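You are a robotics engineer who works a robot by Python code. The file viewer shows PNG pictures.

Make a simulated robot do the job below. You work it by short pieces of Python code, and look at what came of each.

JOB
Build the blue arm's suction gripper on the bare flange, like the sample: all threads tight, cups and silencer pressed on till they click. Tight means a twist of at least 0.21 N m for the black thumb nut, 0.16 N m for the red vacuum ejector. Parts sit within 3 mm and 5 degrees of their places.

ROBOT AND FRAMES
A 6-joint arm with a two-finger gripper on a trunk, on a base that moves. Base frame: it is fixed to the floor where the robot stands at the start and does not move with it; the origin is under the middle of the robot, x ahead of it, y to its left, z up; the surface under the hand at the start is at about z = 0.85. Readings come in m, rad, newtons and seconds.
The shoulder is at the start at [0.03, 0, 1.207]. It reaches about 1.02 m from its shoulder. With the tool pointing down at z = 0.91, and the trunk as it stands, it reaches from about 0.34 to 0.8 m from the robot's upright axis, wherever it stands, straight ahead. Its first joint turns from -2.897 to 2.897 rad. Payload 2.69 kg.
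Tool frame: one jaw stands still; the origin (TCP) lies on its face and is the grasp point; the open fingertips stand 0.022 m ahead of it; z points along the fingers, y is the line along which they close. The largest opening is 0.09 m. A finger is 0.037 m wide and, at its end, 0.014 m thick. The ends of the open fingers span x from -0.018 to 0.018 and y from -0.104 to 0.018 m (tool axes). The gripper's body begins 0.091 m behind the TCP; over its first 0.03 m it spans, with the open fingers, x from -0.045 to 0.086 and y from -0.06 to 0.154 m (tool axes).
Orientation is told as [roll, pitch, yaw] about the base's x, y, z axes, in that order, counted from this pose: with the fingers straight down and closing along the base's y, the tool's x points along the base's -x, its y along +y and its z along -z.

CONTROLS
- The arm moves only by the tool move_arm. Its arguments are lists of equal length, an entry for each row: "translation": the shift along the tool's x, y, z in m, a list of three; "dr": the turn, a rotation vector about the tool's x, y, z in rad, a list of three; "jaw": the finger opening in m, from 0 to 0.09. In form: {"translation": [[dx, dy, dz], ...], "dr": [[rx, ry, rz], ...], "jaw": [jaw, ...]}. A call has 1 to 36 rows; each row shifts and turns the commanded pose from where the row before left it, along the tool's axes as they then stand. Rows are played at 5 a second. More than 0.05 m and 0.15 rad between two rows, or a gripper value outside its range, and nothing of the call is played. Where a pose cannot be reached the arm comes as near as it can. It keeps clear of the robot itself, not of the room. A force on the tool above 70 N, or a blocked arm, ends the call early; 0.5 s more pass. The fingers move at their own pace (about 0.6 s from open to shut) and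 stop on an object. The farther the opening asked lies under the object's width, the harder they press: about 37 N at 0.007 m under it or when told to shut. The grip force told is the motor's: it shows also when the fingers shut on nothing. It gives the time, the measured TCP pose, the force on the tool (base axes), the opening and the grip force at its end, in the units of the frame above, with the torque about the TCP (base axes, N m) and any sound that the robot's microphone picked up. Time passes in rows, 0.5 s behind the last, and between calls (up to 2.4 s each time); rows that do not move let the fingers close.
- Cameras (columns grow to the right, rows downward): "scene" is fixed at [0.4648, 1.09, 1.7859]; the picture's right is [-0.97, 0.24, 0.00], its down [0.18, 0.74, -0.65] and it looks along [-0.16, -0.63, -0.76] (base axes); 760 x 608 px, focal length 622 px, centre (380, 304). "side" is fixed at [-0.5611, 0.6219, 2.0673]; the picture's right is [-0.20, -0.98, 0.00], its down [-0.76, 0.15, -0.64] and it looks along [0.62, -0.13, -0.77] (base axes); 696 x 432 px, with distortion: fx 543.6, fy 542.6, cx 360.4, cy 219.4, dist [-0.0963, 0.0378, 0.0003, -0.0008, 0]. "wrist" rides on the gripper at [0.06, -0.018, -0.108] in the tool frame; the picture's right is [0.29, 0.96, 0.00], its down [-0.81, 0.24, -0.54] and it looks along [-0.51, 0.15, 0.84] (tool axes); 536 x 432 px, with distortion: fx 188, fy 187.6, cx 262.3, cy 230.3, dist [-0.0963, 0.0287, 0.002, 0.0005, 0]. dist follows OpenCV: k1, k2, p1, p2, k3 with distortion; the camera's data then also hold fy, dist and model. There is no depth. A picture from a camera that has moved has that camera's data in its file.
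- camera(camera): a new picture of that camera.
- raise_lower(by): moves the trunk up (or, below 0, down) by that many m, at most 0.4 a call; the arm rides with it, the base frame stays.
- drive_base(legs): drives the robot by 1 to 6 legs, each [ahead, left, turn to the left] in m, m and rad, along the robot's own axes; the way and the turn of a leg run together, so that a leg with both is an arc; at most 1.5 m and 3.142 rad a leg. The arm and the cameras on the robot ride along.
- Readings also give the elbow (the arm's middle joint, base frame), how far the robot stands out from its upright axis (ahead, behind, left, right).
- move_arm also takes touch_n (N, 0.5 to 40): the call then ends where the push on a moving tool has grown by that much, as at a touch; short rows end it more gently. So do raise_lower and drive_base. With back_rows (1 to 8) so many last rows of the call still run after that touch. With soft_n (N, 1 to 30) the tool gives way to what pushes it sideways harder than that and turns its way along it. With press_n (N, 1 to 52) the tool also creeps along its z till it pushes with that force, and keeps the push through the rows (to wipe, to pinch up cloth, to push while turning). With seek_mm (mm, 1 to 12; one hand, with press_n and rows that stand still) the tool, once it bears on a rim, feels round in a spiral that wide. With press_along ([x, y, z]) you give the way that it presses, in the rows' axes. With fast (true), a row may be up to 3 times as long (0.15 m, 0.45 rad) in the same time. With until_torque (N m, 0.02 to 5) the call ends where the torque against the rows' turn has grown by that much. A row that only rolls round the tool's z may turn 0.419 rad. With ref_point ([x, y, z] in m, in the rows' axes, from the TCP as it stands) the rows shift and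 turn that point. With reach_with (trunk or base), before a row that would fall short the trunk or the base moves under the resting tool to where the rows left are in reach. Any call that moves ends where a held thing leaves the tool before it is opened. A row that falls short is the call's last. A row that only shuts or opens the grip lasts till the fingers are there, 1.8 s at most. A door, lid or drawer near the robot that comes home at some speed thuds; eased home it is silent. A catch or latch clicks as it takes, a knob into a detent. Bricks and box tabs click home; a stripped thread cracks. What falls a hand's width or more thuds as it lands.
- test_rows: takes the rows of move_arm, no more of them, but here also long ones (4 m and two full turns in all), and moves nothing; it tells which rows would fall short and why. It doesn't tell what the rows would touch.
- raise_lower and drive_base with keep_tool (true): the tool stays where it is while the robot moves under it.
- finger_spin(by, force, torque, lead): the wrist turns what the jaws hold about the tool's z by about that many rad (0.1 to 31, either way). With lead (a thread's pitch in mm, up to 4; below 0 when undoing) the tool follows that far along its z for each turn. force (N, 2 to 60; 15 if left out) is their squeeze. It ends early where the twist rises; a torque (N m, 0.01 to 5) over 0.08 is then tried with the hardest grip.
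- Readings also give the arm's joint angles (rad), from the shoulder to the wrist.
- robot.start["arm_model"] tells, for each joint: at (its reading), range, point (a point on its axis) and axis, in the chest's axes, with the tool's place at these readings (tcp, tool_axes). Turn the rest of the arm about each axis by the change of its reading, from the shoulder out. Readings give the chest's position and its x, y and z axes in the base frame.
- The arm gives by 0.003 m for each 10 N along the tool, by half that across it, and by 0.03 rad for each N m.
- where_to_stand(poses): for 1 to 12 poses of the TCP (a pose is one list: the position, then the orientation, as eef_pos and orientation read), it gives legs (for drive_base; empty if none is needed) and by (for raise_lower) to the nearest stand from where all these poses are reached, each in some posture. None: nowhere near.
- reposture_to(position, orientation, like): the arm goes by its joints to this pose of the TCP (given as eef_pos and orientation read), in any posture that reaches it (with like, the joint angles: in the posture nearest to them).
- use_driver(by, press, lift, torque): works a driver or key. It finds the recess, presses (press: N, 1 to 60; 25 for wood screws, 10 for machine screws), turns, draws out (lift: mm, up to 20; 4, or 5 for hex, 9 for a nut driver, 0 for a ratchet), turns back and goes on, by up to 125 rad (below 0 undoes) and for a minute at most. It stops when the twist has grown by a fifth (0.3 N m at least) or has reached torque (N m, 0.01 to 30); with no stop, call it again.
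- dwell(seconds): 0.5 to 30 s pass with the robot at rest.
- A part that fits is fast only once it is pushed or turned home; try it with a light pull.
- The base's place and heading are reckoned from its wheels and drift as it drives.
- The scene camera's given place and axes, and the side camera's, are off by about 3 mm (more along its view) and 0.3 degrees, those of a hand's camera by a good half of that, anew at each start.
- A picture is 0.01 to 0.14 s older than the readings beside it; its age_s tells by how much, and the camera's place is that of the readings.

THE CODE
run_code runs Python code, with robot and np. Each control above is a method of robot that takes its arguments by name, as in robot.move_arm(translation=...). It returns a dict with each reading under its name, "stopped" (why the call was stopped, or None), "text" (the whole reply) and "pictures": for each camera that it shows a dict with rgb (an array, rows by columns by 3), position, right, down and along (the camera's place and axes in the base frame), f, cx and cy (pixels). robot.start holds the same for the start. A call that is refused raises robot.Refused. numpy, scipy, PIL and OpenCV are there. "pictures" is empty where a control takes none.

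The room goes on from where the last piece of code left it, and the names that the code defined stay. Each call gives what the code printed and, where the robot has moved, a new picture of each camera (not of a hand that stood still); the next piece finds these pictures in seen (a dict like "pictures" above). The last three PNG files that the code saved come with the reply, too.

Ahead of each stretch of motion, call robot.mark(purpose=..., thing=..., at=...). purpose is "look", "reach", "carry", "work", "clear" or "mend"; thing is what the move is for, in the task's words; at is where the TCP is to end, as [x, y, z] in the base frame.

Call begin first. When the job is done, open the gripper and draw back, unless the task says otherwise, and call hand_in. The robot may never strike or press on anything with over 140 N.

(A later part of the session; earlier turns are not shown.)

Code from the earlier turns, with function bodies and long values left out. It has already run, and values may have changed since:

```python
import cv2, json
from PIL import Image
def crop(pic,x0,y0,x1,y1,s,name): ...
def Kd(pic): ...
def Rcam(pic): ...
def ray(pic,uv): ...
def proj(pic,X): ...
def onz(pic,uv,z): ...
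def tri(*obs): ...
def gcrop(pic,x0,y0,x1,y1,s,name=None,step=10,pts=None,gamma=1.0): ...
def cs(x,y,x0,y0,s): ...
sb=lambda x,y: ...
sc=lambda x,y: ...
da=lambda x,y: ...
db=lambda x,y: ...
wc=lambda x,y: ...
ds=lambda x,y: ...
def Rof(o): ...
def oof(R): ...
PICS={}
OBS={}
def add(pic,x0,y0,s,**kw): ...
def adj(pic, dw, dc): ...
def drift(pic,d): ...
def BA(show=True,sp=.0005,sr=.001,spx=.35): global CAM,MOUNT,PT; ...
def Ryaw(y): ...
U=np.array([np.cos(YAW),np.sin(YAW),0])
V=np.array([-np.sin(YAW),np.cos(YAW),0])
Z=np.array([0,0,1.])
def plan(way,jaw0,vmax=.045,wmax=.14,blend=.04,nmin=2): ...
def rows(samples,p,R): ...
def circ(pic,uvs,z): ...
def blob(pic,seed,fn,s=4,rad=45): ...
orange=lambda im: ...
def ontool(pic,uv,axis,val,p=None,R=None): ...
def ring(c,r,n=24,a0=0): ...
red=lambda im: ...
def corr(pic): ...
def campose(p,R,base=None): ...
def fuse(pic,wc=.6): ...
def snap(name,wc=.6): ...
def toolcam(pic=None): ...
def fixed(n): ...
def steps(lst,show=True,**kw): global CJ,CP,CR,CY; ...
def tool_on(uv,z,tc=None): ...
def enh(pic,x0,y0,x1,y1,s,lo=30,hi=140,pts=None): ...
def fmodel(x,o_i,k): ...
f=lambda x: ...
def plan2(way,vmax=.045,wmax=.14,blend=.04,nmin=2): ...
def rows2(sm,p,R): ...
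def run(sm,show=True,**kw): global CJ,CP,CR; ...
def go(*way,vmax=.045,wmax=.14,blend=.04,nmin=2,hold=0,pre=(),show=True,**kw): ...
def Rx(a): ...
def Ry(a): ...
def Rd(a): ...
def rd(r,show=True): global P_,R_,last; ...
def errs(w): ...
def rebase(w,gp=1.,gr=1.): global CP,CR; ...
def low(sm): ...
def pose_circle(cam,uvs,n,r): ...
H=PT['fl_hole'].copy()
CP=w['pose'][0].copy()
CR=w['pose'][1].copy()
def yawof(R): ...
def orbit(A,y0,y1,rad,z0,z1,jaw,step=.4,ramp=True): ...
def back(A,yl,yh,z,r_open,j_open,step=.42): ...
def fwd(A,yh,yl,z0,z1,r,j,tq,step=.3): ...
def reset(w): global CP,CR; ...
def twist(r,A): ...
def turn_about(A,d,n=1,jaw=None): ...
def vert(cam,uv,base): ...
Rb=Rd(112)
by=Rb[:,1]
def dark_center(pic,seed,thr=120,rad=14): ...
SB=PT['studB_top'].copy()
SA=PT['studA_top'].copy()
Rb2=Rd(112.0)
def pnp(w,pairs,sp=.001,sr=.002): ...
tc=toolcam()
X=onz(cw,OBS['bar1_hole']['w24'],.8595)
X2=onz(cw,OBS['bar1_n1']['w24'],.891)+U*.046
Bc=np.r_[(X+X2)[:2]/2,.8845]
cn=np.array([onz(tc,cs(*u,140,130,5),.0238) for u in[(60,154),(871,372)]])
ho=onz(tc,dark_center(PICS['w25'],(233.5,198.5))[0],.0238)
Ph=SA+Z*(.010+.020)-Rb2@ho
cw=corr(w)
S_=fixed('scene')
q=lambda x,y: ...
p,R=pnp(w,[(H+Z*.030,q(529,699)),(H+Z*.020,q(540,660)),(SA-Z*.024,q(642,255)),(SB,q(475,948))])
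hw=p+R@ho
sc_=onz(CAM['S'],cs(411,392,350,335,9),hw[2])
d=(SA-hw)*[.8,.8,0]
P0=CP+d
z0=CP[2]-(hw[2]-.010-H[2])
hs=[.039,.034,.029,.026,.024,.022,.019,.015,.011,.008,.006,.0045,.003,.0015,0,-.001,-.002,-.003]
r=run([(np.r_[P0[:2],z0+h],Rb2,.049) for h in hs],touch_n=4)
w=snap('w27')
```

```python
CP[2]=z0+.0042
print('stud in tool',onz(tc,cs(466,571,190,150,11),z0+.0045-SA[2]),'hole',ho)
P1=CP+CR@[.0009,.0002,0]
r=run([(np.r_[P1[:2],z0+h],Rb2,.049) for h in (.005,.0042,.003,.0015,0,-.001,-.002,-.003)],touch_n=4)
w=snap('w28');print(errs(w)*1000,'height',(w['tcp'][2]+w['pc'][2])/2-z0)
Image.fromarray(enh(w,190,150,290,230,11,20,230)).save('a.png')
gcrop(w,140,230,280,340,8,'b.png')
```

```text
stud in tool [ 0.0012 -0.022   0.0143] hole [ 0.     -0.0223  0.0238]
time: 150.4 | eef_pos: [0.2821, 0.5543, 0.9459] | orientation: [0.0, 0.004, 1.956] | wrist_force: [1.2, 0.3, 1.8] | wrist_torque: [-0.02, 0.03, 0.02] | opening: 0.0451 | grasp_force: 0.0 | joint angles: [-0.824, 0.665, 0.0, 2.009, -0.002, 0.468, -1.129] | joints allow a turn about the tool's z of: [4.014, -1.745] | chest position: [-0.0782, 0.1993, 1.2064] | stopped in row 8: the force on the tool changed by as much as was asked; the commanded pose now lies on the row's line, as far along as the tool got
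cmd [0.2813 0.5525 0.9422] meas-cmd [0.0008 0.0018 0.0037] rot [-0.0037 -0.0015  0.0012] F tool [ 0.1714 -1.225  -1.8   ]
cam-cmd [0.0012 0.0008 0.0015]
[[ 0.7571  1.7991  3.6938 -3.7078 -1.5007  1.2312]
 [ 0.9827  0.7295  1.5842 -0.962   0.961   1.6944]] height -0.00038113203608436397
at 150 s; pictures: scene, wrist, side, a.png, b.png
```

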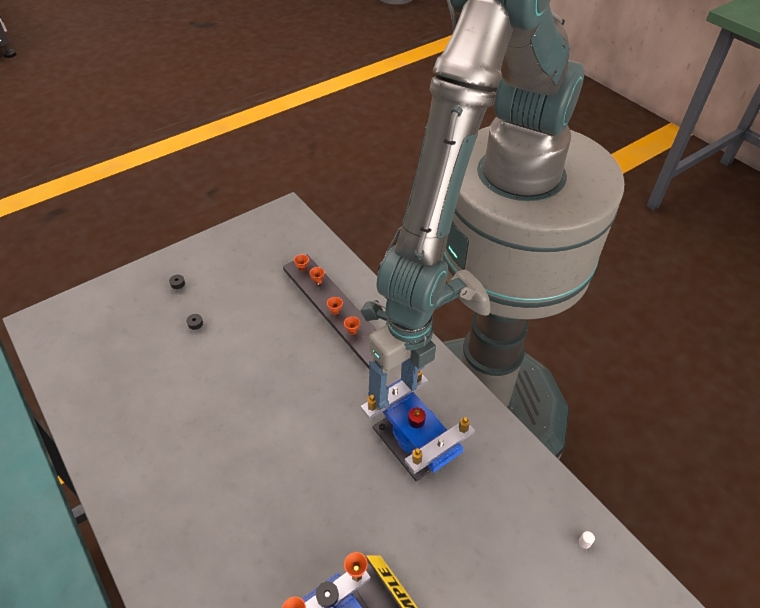

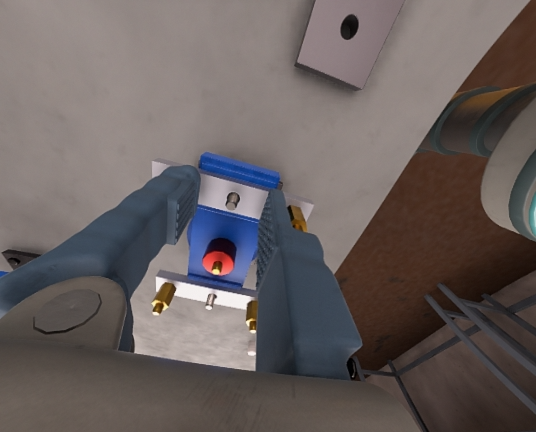

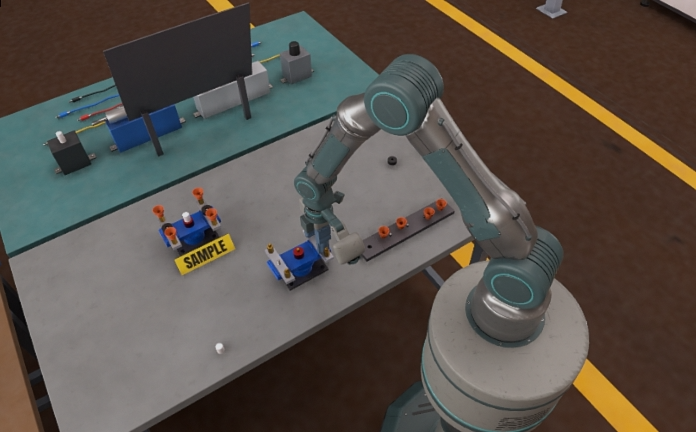

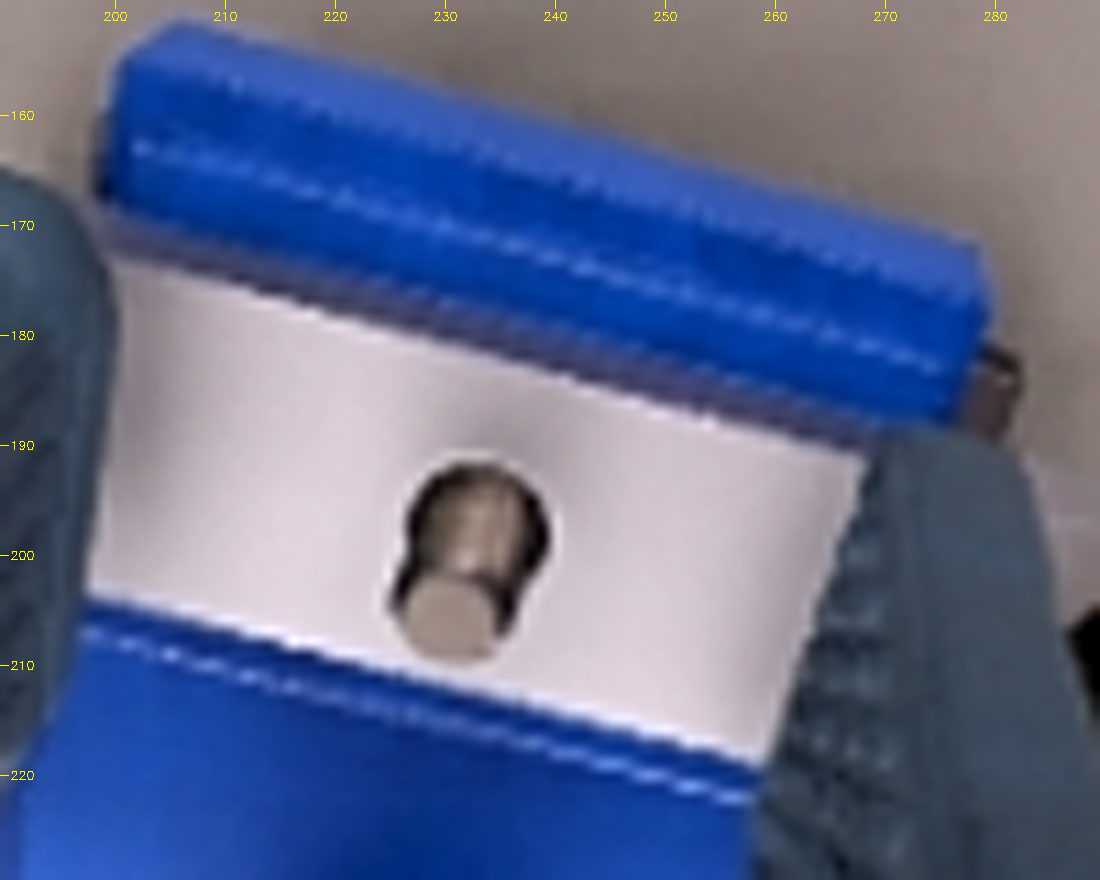

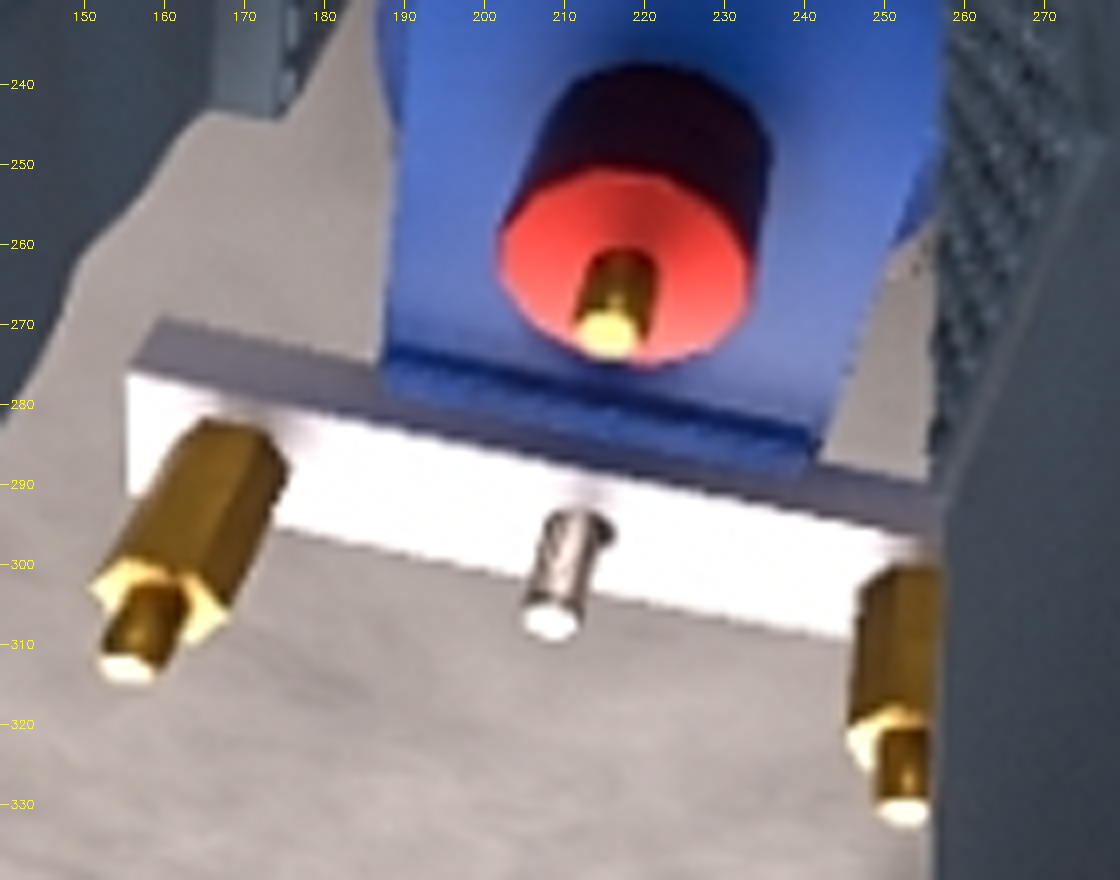

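```python
CP[2]=z0-.0006;w=PICS['w28'];w['cmd']=(CP.copy(),CR.copy());rebase(w,.7,.4)
add('w28',140,230,8,studB_top=(551,621),barbB_far=(127,668),barbB_near=(903,811),barbE=(607,335));add('w28',190,150,11,studA_top=(450,619))
add('w26',150,140,7,studB_top=(475,948),barbE=(529,699),barbB_far=(173,961))
add('S',380,380,8,barbE=(300,251),barbB_far=(301,565),barbB_near=(685,311));add('D',250,220,11,barbE=(528,319),barbB_far=(216,269),barbB_near=(404,549))
add('w21',130,60,5,barbE=(613,272))
N2=PT['nut2'].copy();Rn=Rd(45);Pn=np.r_[N2[:2],.915]+Rn[:,1]*.018
a=CP-by*.0045+Z*.002
robot.mark(purpose='clear',thing='second cup bar',at=(a+Z*.06).tolist())
run([(CP-by*.001+Z*.0005,CR,.030),(a,CR,.028)],show=False)
robot.mark(purpose='reach',thing='black thumb nut',at=Pn.tolist())
go((a+Z*.04,Rb,.028),(a+Z*.07,Rb,.028),(Pn+Z*.06,Rn,.038),(Pn,Rn,.038),blend=.05,vmax=.048)
w=snap('w29',.3);print(errs(w)*1000);cw=corr(w)
gcrop(cw,200,145,290,235,10,'a.png',pts=proj(cw,np.r_[[N2],ring(N2,.015)]),gamma=.6)
S24=fixed('scene');D24=fixed('side')
gcrop(S24,350,355,490,490,7,'b.png',gamma=.8)
gcrop(D24,250,220,335,295,11,'c.png',gamma=.8)
```

```text
rebased [ 0.8699  1.2643  0.239  -2.3349 -0.2699  1.4628]
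cmd [0.2861 0.5551 0.9468] meas-cmd [ 0.0004 -0.0016 -0.0009] rot [0.0074 0.0027 0.0016] F tool [-0.0752  0.1853  0.2   ]
time: 155.2 | eef_pos: [0.6113, 0.292, 0.9136] | orientation: [0.003, 0.001, 0.787] | wrist_force: [0.4, -0.7, 0.0] | wrist_torque: [-0.04, 0.01, -0.02] | opening: 0.0383 | grasp_force: 0.1 | joint angles: [-0.143, 1.019, 0.0, 1.311, 0.003, 0.808, -0.646] | joints allow a turn about the tool's z of: [3.665, -2.269] | chest position: [-0.0749, 0.1976, 1.2054]
cmd [0.6118 0.2935 0.915 ] meas-cmd [-0.0005 -0.0015 -0.0014] rot [0.0014 0.0028 0.0016] F tool [ 0.2121 -0.7778  0.    ]
cam-cmd [ 0.0017 -0.0007 -0.0013]
[[-0.4563 -1.479  -1.4     1.4119  2.8296  1.6003]
 [ 1.7256 -0.5457 -1.2148  2.5942  1.9372  0.3498]]
at 155 s; pictures: scene, wrist, side, a.png, b.png, c.png
```

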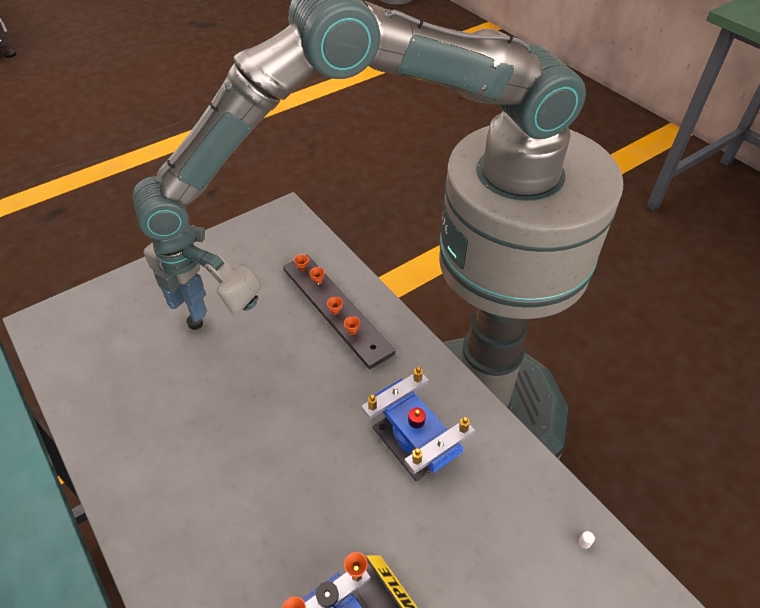

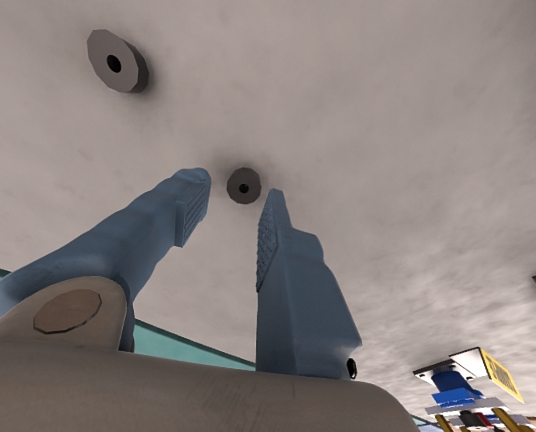

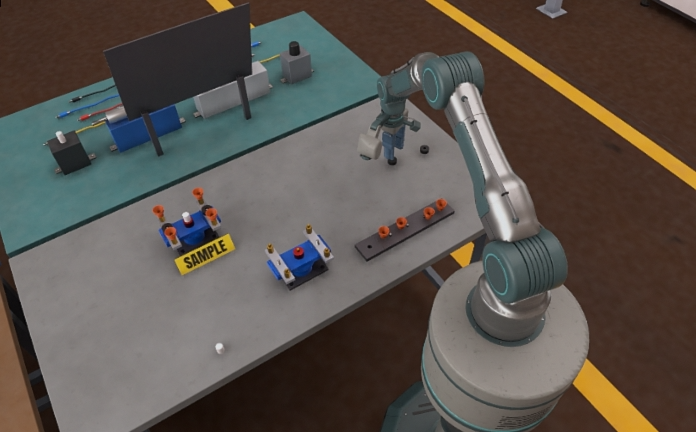

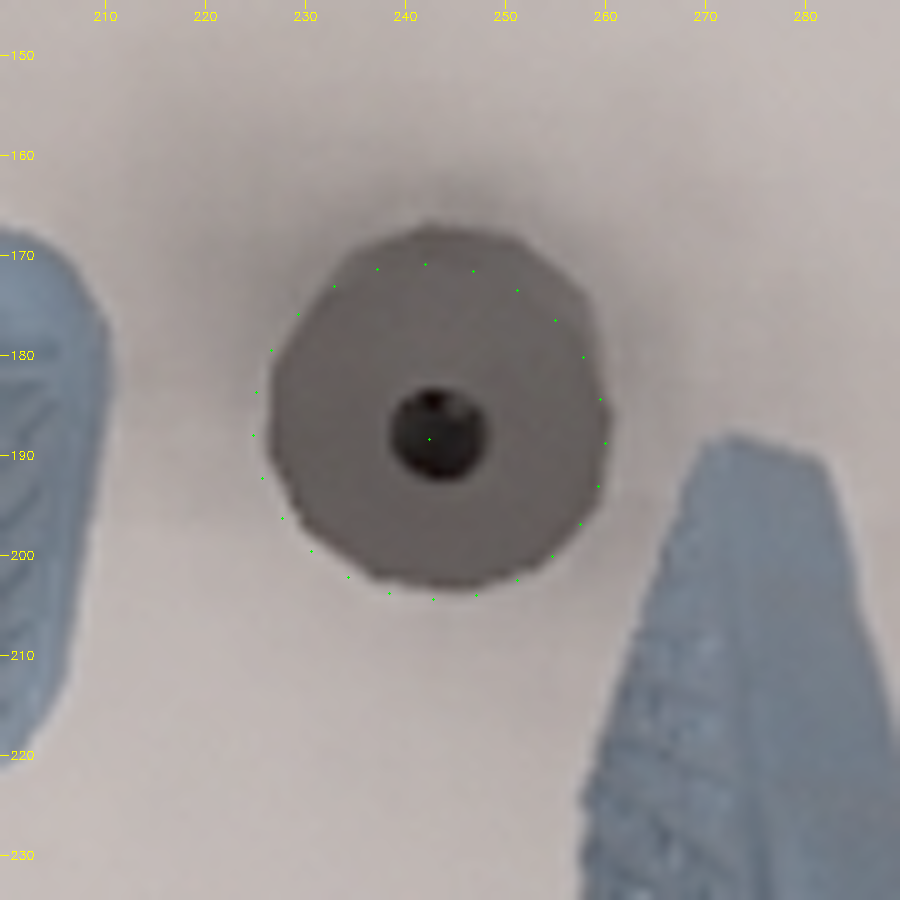

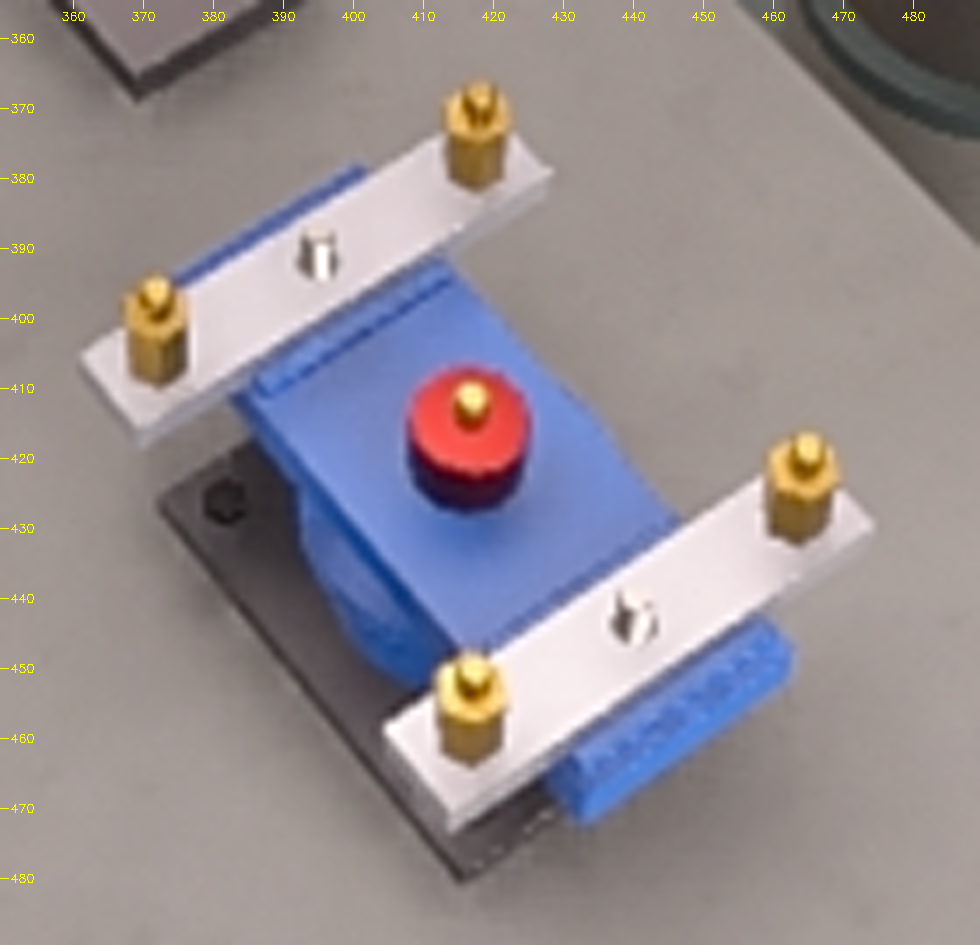

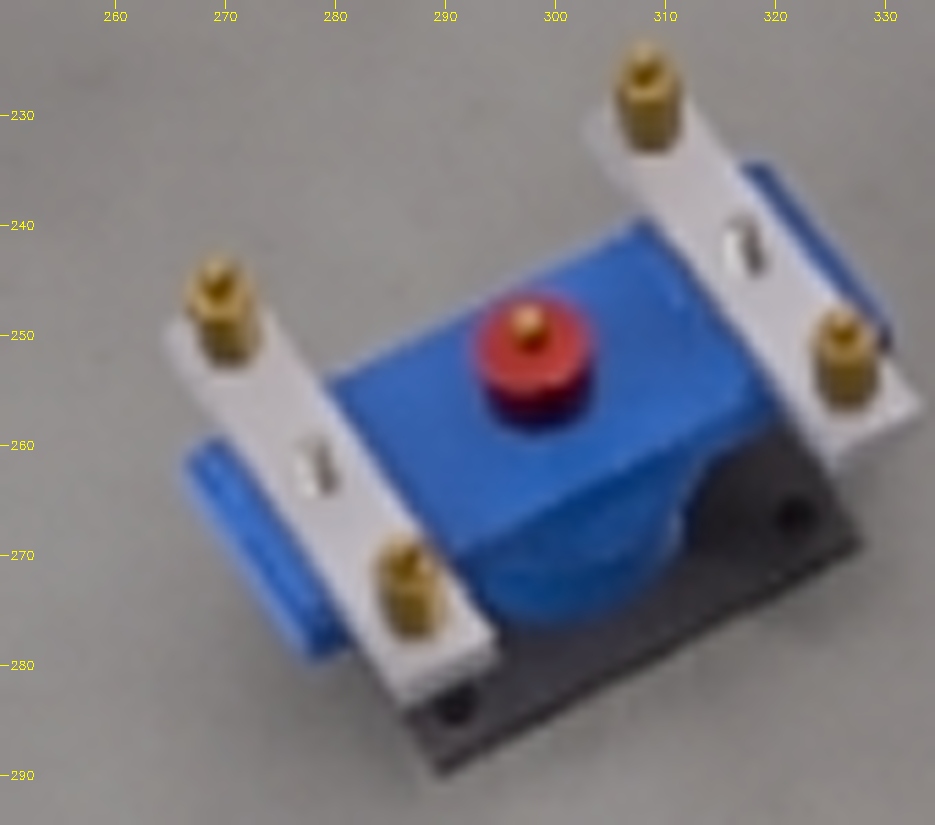

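```python
w=PICS['w29'];rebase(w,.6,.4)
add('w29',200,145,10,nut2=(438,434));OBS['nut1']['w29']=tuple(dark_center(w,(114,63),45)[0])
add('S',350,355,7,barbA_far=(156,288),barbA_near=(480,94));add('D',250,220,11,barbA_far=(645,56),barbA_near=(844,318))
for k in ('w10','w14','w18','w21','w24','w26','w28','w29','w11'): fuse(PICS[k],.4)
BA(sp=.0006,sr=.0015)
cw=corr(w)
def polyfit(cam,uvs,z,c,sel=None):
    b=np.array([onz(cam,u,z)-c for u in uvs]);ang=np.arctan2(b[:,1],b[:,0]);rr=np.hypot(b[:,0],b[:,1])
    d=c-cam['position'];m=np.cos(ang-np.arctan2(d[1],d[0]))>-.05 if sel is None else np.ones(len(ang),bool)
    ang,rr=ang[m],rr[m];n=12
    s=np.linalg.lstsq(np.c_[np.ones(len(ang)),np.cos(ang),np.sin(ang),np.cos(n*ang),np.sin(n*ang)],rr,rcond=None)[0]
    fl=(np.degrees(np.arctan2(s[4],s[3]))/n+15)%30;print('poly',s*1000,'flat normal',fl);return fl
for k,seed in(('nut2',(243,198)),('nut1',(100,45))):
    c=onz(cw,OBS[k]['w29'],PT[k][2]);print(k,c);polyfit(cw,blob(w,seed,lambda im:im.mean(2)<(100 if k=='nut2' else 122),rad=60),c[2],c)
gcrop(w,75,20,165,110,10,'a.png',gamma=.8)
```

```text
rebased [ 0.6346 -1.0123 -1.3074  2.0031  2.3834  0.9751]
mount [-0.0002  0.0009  0.0037  0.0005  0.0001  0.0025] sd [0.0004 0.0004 0.0004 0.0013 0.001  0.001 ] drift [-0.001   0.0032  0.0009] cost 32.35117335098383
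fl_hole [0.2805 0.6164 0.9115] sd [0.0004 0.0005 0.0005] {'S': 0.2, 'D': 0.2, 'w1': 0.1, 'w2': 0.1, 'w6': 0.1, 'w9': 0.1}
studA_top [0.3023 0.5623 0.9357] sd [0.0003 0.0004 0.0005] {'S': 0.1, 'D': 0.2, 'w1': 0.1, 'w2': 0.2, 'w6': 0.1, 'w11': 0.2, 'w28': 0.1}
studB_top [0.2584 0.67   0.9353] sd [0.0004 0.0005 0.0006] {'S': 0.3, 'D': 0.2, 'w1': 0.1, 'w2': 0.2, 'w14': 0.2, 'w28': 0.1, 'w26': 0.1}
bar2_hole [0.2477 0.7945 0.8595] sd [0.0004 0.0006 0.0006] {'S': 0.3, 'D': 0.3, 'w1': 0.3, 'w9': 0.0, 'w10': 0.1, 'w11': 0.1, 'w14': 0.1, 'w18': 0.1}
bar2_n1 [0.205  0.7777 0.8904] sd [0.0005 0.0006 0.0007] {'S': 0.4, 'D': 0.2, 'w1': 0.2, 'w2': 0.2, 'w18': 0.2}
bar2_n2 [0.2905 0.8116 0.8904] sd [0.0004 0.0006 0.0007] {'S': 0.2, 'D': 0.2, 'w1': 0.3, 'w11': 0.3, 'w18': 0.2}
sil_top [0.0799 0.8404 0.8733] sd [0.0008 0.0008 0.0013] {'S': 0.0, 'D': 0.0}
bar1_hole [0.4379 0.0542 0.8596] sd [0.0005 0.0005 0.0011] {'S': 0.1, 'D': 0.2, 'w0': 0.1, 'w1': 0.1, 'w24': 0.1}
bar1_n1 [0.3948 0.0372 0.8893] sd [0.0006 0.0005 0.001 ] {'S': 0.6, 'D': 0.3, 'w0': 0.4, 'w1': 0.3, 'w24': 0.2}
bar1_n2 [0.4801 0.0708 0.8872] sd [0.0007 0.0008 0.0013] {'S': 0.3, 'D': 0.2, 'w0': 0.4, 'w1': 0.5}
nut1 [0.6534 0.1662 0.8668] sd [0.0007 0.0007 0.0011] {'S': 0.2, 'D': 0.1, 'w1': 0.3, 'w9': 0.1, 'w29': 0.0}
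nut2 [0.6238 0.2806 0.8666] sd [0.0006 0.0005 0.0009] {'S': 0.1, 'D': 0.1, 'w0': 0.1, 'w1': 0.2, 'w9': 0.3, 'w29': 0.1}
cup1 [0.4008 0.1905 0.8887] sd [0.0006 0.0006 0.001 ] {'S': 0.1, 'D': 0.3, 'w0': 0.1, 'w1': 0.1}
cup2 [0.376  0.2341 0.889 ] sd [0.0005 0.0006 0.001 ] {'S': 0.0, 'D': 0.1, 'w0': 0.1, 'w1': 0.0}
cup3 [0.3569 0.3201 0.8884] sd [0.0004 0.0004 0.0007] {'S': 0.2, 'D': 0.2, 'w0': 0.2, 'w1': 0.2, 'w2': 0.0, 'w9': 0.1}
cup4 [0.3351 0.3759 0.8885] sd [0.0003 0.0004 0.0006] {'S': 0.3, 'D': 0.2, 'w0': 0.4, 'w1': 0.2, 'w2': 0.1, 'w3': 0.1, 'w5': 0.1, 'w9': 0.1}
tablecorner [ 0.3804 -0.0743  0.8484] sd [0.0007 0.001  0.0018] {'S': 0.6, 'D': 0.7, 'w0': 0.3, 'w1': 0.2}
ej_tip0 [0.3062 0.4215 0.8925] sd [0.0004 0.0004 0.0008] {'S': 0.2, 'D': 0.1, 'w0': 0.4, 'w1': 0.1, 'w2': 0.0, 'w3': 0.3}
ej_top0 [0.306  0.4219 0.8819] sd [0.0004 0.0004 0.0009] {'w2': 0.0, 'S': 0.3, 'D': 0.4, 'w3': 0.1}
rack_hole [0.3061 0.4216 0.8637] sd [0.0004 0.0004 0.0007] {'w5': 0.2, 'S': 0.1, 'D': 0.2, 'w6': 0.1, 'w9': 0.2}
ejh_top [0.2815 0.618  0.9628] sd [0.0006 0.0005 0.0006] {'w9': 0.1, 'S': 0.2}
barbB_far [0.3004 0.6864 0.9522] sd [0.0004 0.0006 0.0006] {'w28': 0.1, 'w26': 0.1, 'S': 0.2, 'D': 0.1}
barbB_near [0.2147 0.6526 0.952 ] sd [0.0005 0.0006 0.0006] {'w28': 0.2, 'S': 0.1, 'D': 0.4}
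barbE [0.2804 0.6162 0.9407] sd [0.0004 0.0005 0.0006] {'w28': 0.1, 'w26': 0.1, 'S': 0.2, 'D': 0.2, 'w21': 0.0}
barbA_far [0.344  0.5791 0.9518] sd [0.0006 0.0008 0.0013] {'S': 0.0, 'D': 0.0}
barbA_near [0.2584 0.5448 0.9509] sd [0.0006 0.0008 0.0012] {'S': 0.0, 'D': 0.1}
nut2 [0.6236 0.2804 0.8666]
poly [15.0927 -0.4178 -0.066   0.0058  0.1624] flat normal 22.32812616342387
nut1 [0.6532 0.1661 0.8668]
poly [14.7671  0.0591  0.1254 -0.0254 -0.2093] flat normal 6.922667894287306
at 155 s; pictures: a.png
```

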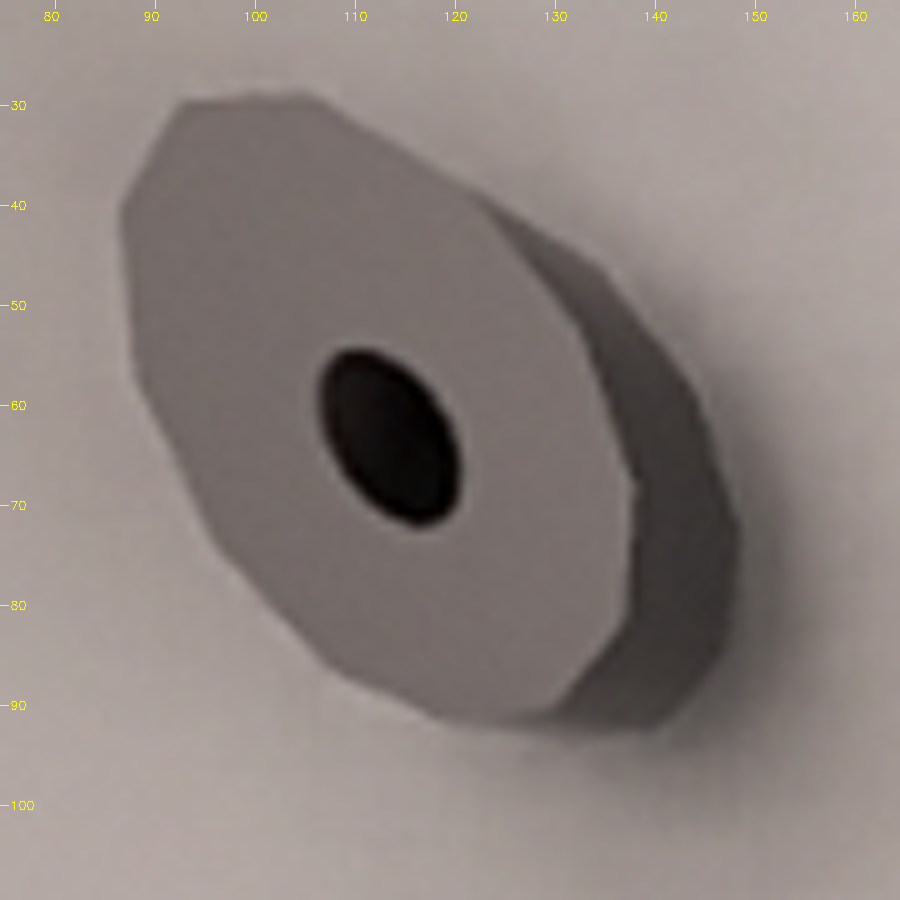

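```python
def pick_nut(c,yaw,tag):
    global CP
    R=Rd(yaw);y=R[:,1];b=np.r_[c[:2],.872]+y*.0175
    robot.mark(purpose='reach',thing='black thumb nut',at=(b-y*.0035).tolist())
    go((b+Z*.02,R,.038),(b+Z*.003,R,.038),vmax=.018,blend=.01,show=False)
    r=run([(b+Z*h,R,.038) for h in (.002,.001,0,-.001,-.002,-.003,-.004)],touch_n=2.5)
    w=snap(tag+'a');z=(w['tcp'][2]+w['pc'][2])/2;print('touch z',z);CP[2]=z-.0003;w['cmd']=(CP.copy(),CR.copy());fuse(w)
    t=onz(toolcam(),dark_center(w,(238,208),35)[0],.0052);print('nut in tool',t)
    g=CP+R@[t[0],t[1]+.0142,0]+Z*.0006
    assert np.linalg.norm(g-CP)<.007
    r=run([(g,R,.033),(g,R,.025),(g,R,.025)])
    w=snap(tag+'b');print(dark_center(w,(243,209),35))
    if r['opening']>.0275:
        robot.mark(purpose='carry',thing='black thumb nut',at=(g+Z*.02).tolist())
        run([(g+Z*h,R,.025) for h in(.003,.010,.02)])
    w=snap(tag+'c');print(dark_center(w,(243,209),35))
    Image.fromarray(np.hstack([gcrop(PICS[tag+k],205,170,280,245,6,gamma=.6) for k in 'abc'])).save('a.png')
pick_nut(np.array([.6236,.2804]),52.3,'n1')
```

```text
cmd [0.6098 0.2911 0.875 ] meas-cmd [-0.0007 -0.0007  0.0001] rot [ 0.0012  0.0016 -0.0008] F tool [-0.169   0.7625 -0.9   ]
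time: 158.3 | eef_pos: [0.6083, 0.2888, 0.8716] | orientation: [0.002, 0.0, 0.911] | wrist_force: [0.7, 1.4, 0.9] | wrist_torque: [0.02, -0.04, 0.01] | opening: 0.0383 | grasp_force: 0.2 | joint angles: [-0.14, 1.087, 0.0, 1.306, 0.002, 0.747, -0.771] | joints allow a turn about the tool's z of: [3.665, -2.094] | chest position: [-0.075, 0.1977, 1.2054] | stopped in row 5: the force on the tool changed by as much as was asked; the commanded pose now lies on the row's line, as far along as the tool got
cmd [0.6098 0.2911 0.868 ] meas-cmd [-0.0015 -0.0023  0.0036] rot [ 0.0012  0.0016 -0.0018] F tool [-1.5358  0.3023 -0.9   ]
cam-cmd [ 0.0004 -0.0016  0.0049]
touch z 0.8722517972448223
nut in tool [-0.0019 -0.017   0.0052]
time: 159.6 | eef_pos: [0.6122, 0.2901, 0.8717] | orientation: [-0.006, 0.0, 0.913] | wrist_force: [1.0, 0.4, 0.3] | mean force: [0.15, 0.19, 0.71] | wrist_torque: [-0.01, 0.02, 0.04] | opening: 0.0282 | grasp_force: 17.7 | joint angles: [-0.141, 1.093, 0.0, 1.29, -0.005, 0.752, -0.766] | joints allow a turn about the tool's z of: [3.665, -2.094] | chest position: [-0.0751, 0.1976, 1.2054]
cmd [0.6131 0.2909 0.8726] meas-cmd [-0.0009 -0.0008 -0.0009] rot [-0.0037 -0.0047  0.0002] F tool [-0.928  -0.5466 -0.3   ]
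cam-cmd [ 0.0009 -0.0024  0.    ]
(array([230.8959, 205.4498]), (16.49871253967285, 44.9638671875))
time: 160.7 | eef_pos: [0.6119, 0.2896, 0.8918] | orientation: [-0.004, 0.002, 0.911] | wrist_force: [-1.0, -0.6, -0.5] | wrist_torque: [-0.03, -0.01, 0.0] | opening: 0.0282 | grasp_force: 17.8 | joint angles: [-0.141, 1.056, 0.0, 1.304, -0.005, 0.777, -0.766] | joints allow a turn about the tool's z of: [3.665, -2.094] | chest position: [-0.0749, 0.1976, 1.2054]
cmd [0.6131 0.2909 0.8926] meas-cmd [-0.0012 -0.0013 -0.0008] rot [-0.004  -0.0019 -0.0018] F tool [1.0863 0.4243 0.5   ]
cam-cmd [-0.0005 -0.0008 -0.0006]
(array([247.2621, 212.5321]), (13.530872344970703, 25.511898040771484))
at 161 s; pictures: scene, wrist, side, a.png
```

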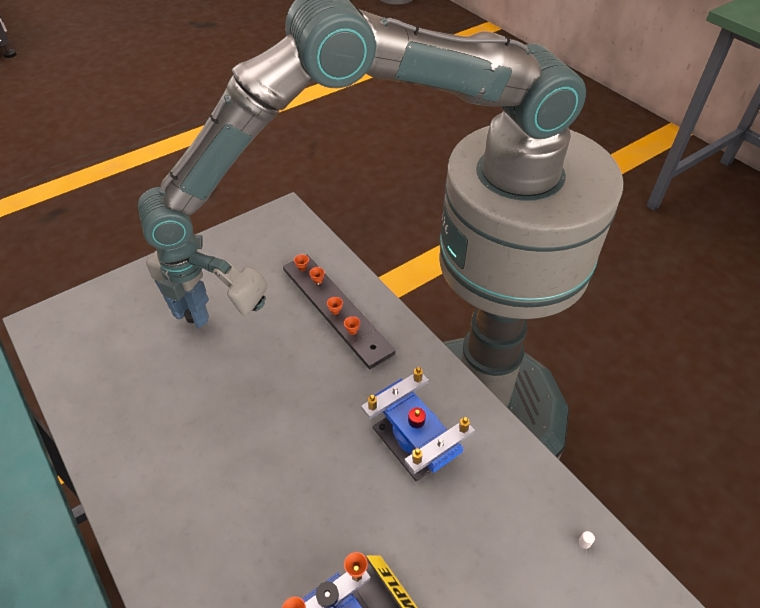

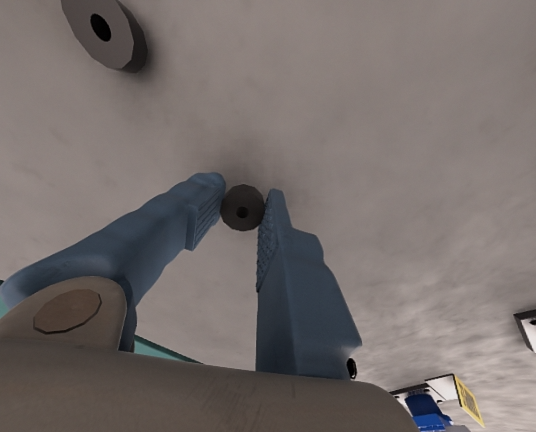

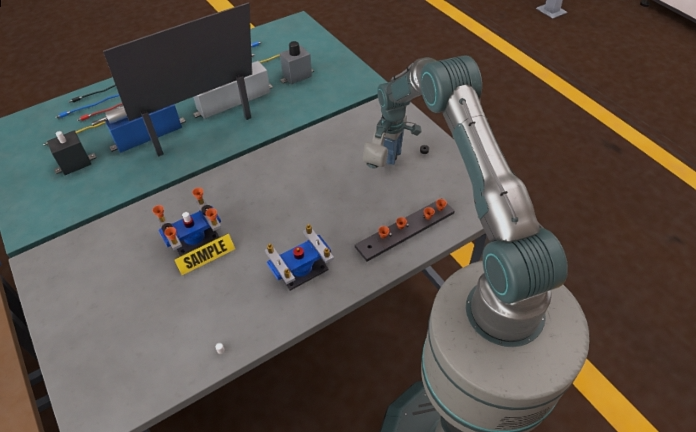

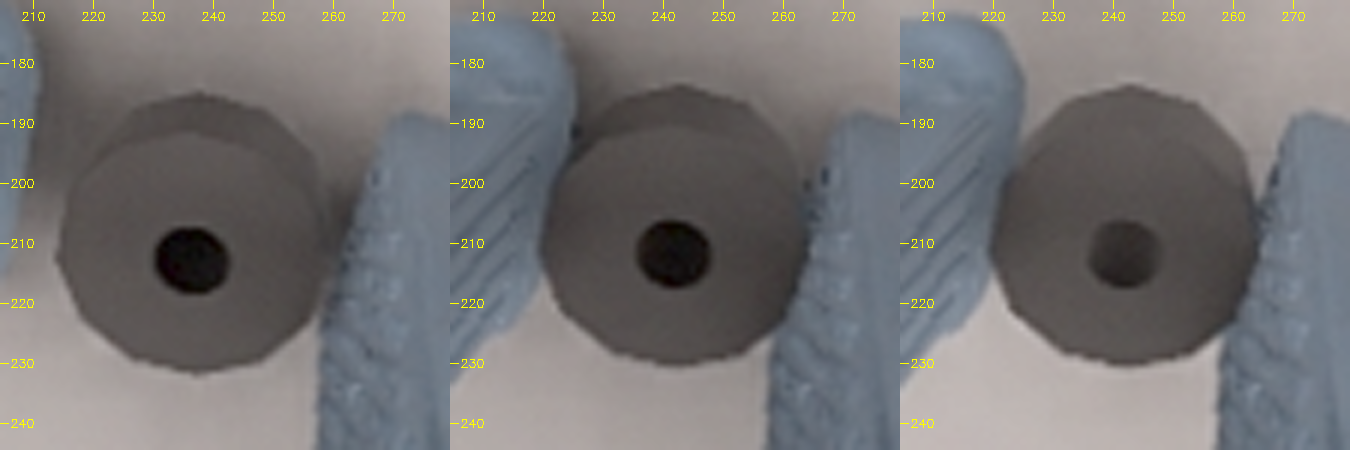

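```python
def hole_px(w,seed):
    g=w['rgb'].astype(float).mean(2);x,y=int(seed[0]),int(seed[1]);sub=cv2.GaussianBlur(g[y-8:y+9,x-8:x+9],(0,0),2);j,i=np.unravel_index(sub.argmin(),sub.shape);x+=i-8;y+=j-8
    yy,xx=np.mgrid[-11:12,-11:12];ringv=np.median(g[y-11:y+12,x-11:x+12][(np.hypot(xx,yy)>8.5)&(np.hypot(xx,yy)<11)])
    return dark_center(w,(x,y),(ringv+sub.min())/2,rad=10)
print(hole_px(PICS['n1b'],(242,211)),hole_px(PICS['n1a'],(238,211)))
rebase(PICS['n1c'],.5,.2)
tc=toolcam();no=onz(tc,hole_px(PICS['n1b'],(242,211))[0],.0053);print(no)
SA=PT['studA_top'].copy();SB=PT['studB_top'].copy();H=PT['fl_hole'].copy()
Rs=Rd(67);Ph=SB+Z*(.017+.018)-Rs@no
robot.mark(purpose='carry',thing='black thumb nut',at=Ph.tolist())
go((np.r_[CP[:2],.94],CR,.025),(np.r_[.7*Ph[:2]+.3*CP[:2],1.01],Rd(63),.025),(np.r_[Ph[:2],1.012],Rs,.025),(Ph,Rs,.025),blend=.03,vmax=.04)
w=snap('w30',.3);print(errs(w)*1000);cw=corr(w)
KEYS=['barbE','barbB_far','barbB_near','barbA_far','barbA_near','studA_top','studB_top']
def showpts(cw,name='a.png',box=(100,60,340,290),s=5,gamma=.8):
    uv=proj(cw,[PT[k] for k in KEYS]);print({k:tuple(((u+.5-box[:2])*s).round().astype(int).tolist()) for k,u in zip(KEYS,uv)});gcrop(cw,*box,s,name,20,pts=uv,gamma=gamma)
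showpts(cw)
S_=fixed('scene');gcrop(S_,380,380,490,490,8,'b.png',gamma=.7,pts=proj(S_,[SB+Z*.035]))
```

```text
(array([241.9078, 211.898 ]), (11.225841522216797, 12.540973663330078)) (array([236.4796, 212.9607]), (10.9190034866333, 12.72107982635498))
rebased [-0.7849 -1.1944 -0.7472 -3.9771 -1.7806 -1.6916]
[-0.0002 -0.0138  0.0053]
time: 164.8 | eef_pos: [0.2449, 0.6748, 0.9761] | orientation: [-0.003, -0.001, 1.164] | wrist_force: [0.4, -0.2, 0.0] | wrist_torque: [-0.02, 0.01, -0.02] | opening: 0.0282 | grasp_force: 17.2 | joint angles: [-1.019, 0.716, 0.0, 1.761, -0.003, 0.66, -0.141] | joints allow a turn about the tool's z of: [3.142, -2.793] | chest position: [-0.0775, 0.1986, 1.2054]
cmd [0.2457 0.6752 0.9756] meas-cmd [-0.0008 -0.0004  0.0005] rot [-0.0003 -0.0032 -0.0054] F tool [ 0.0278 -0.4463  0.    ]
cam-cmd [-0.0005 -0.0015  0.0014]
[[-0.7662 -0.3907  0.5191 -0.2602 -3.1516 -5.3721]
 [-0.3369 -1.5002  1.4269 -0.1617 -2.4023 -5.1264]]
{'barbE': (506, 334), 'barbB_far': (484, 831), 'barbB_near': (1014, 562), 'barbA_far': (-158, 60), 'barbA_near': (470, -695), 'studA_top': (210, -151), 'studB_top': (730, 668)}
at 165 s; pictures: scene, wrist, side, a.png, b.png
```

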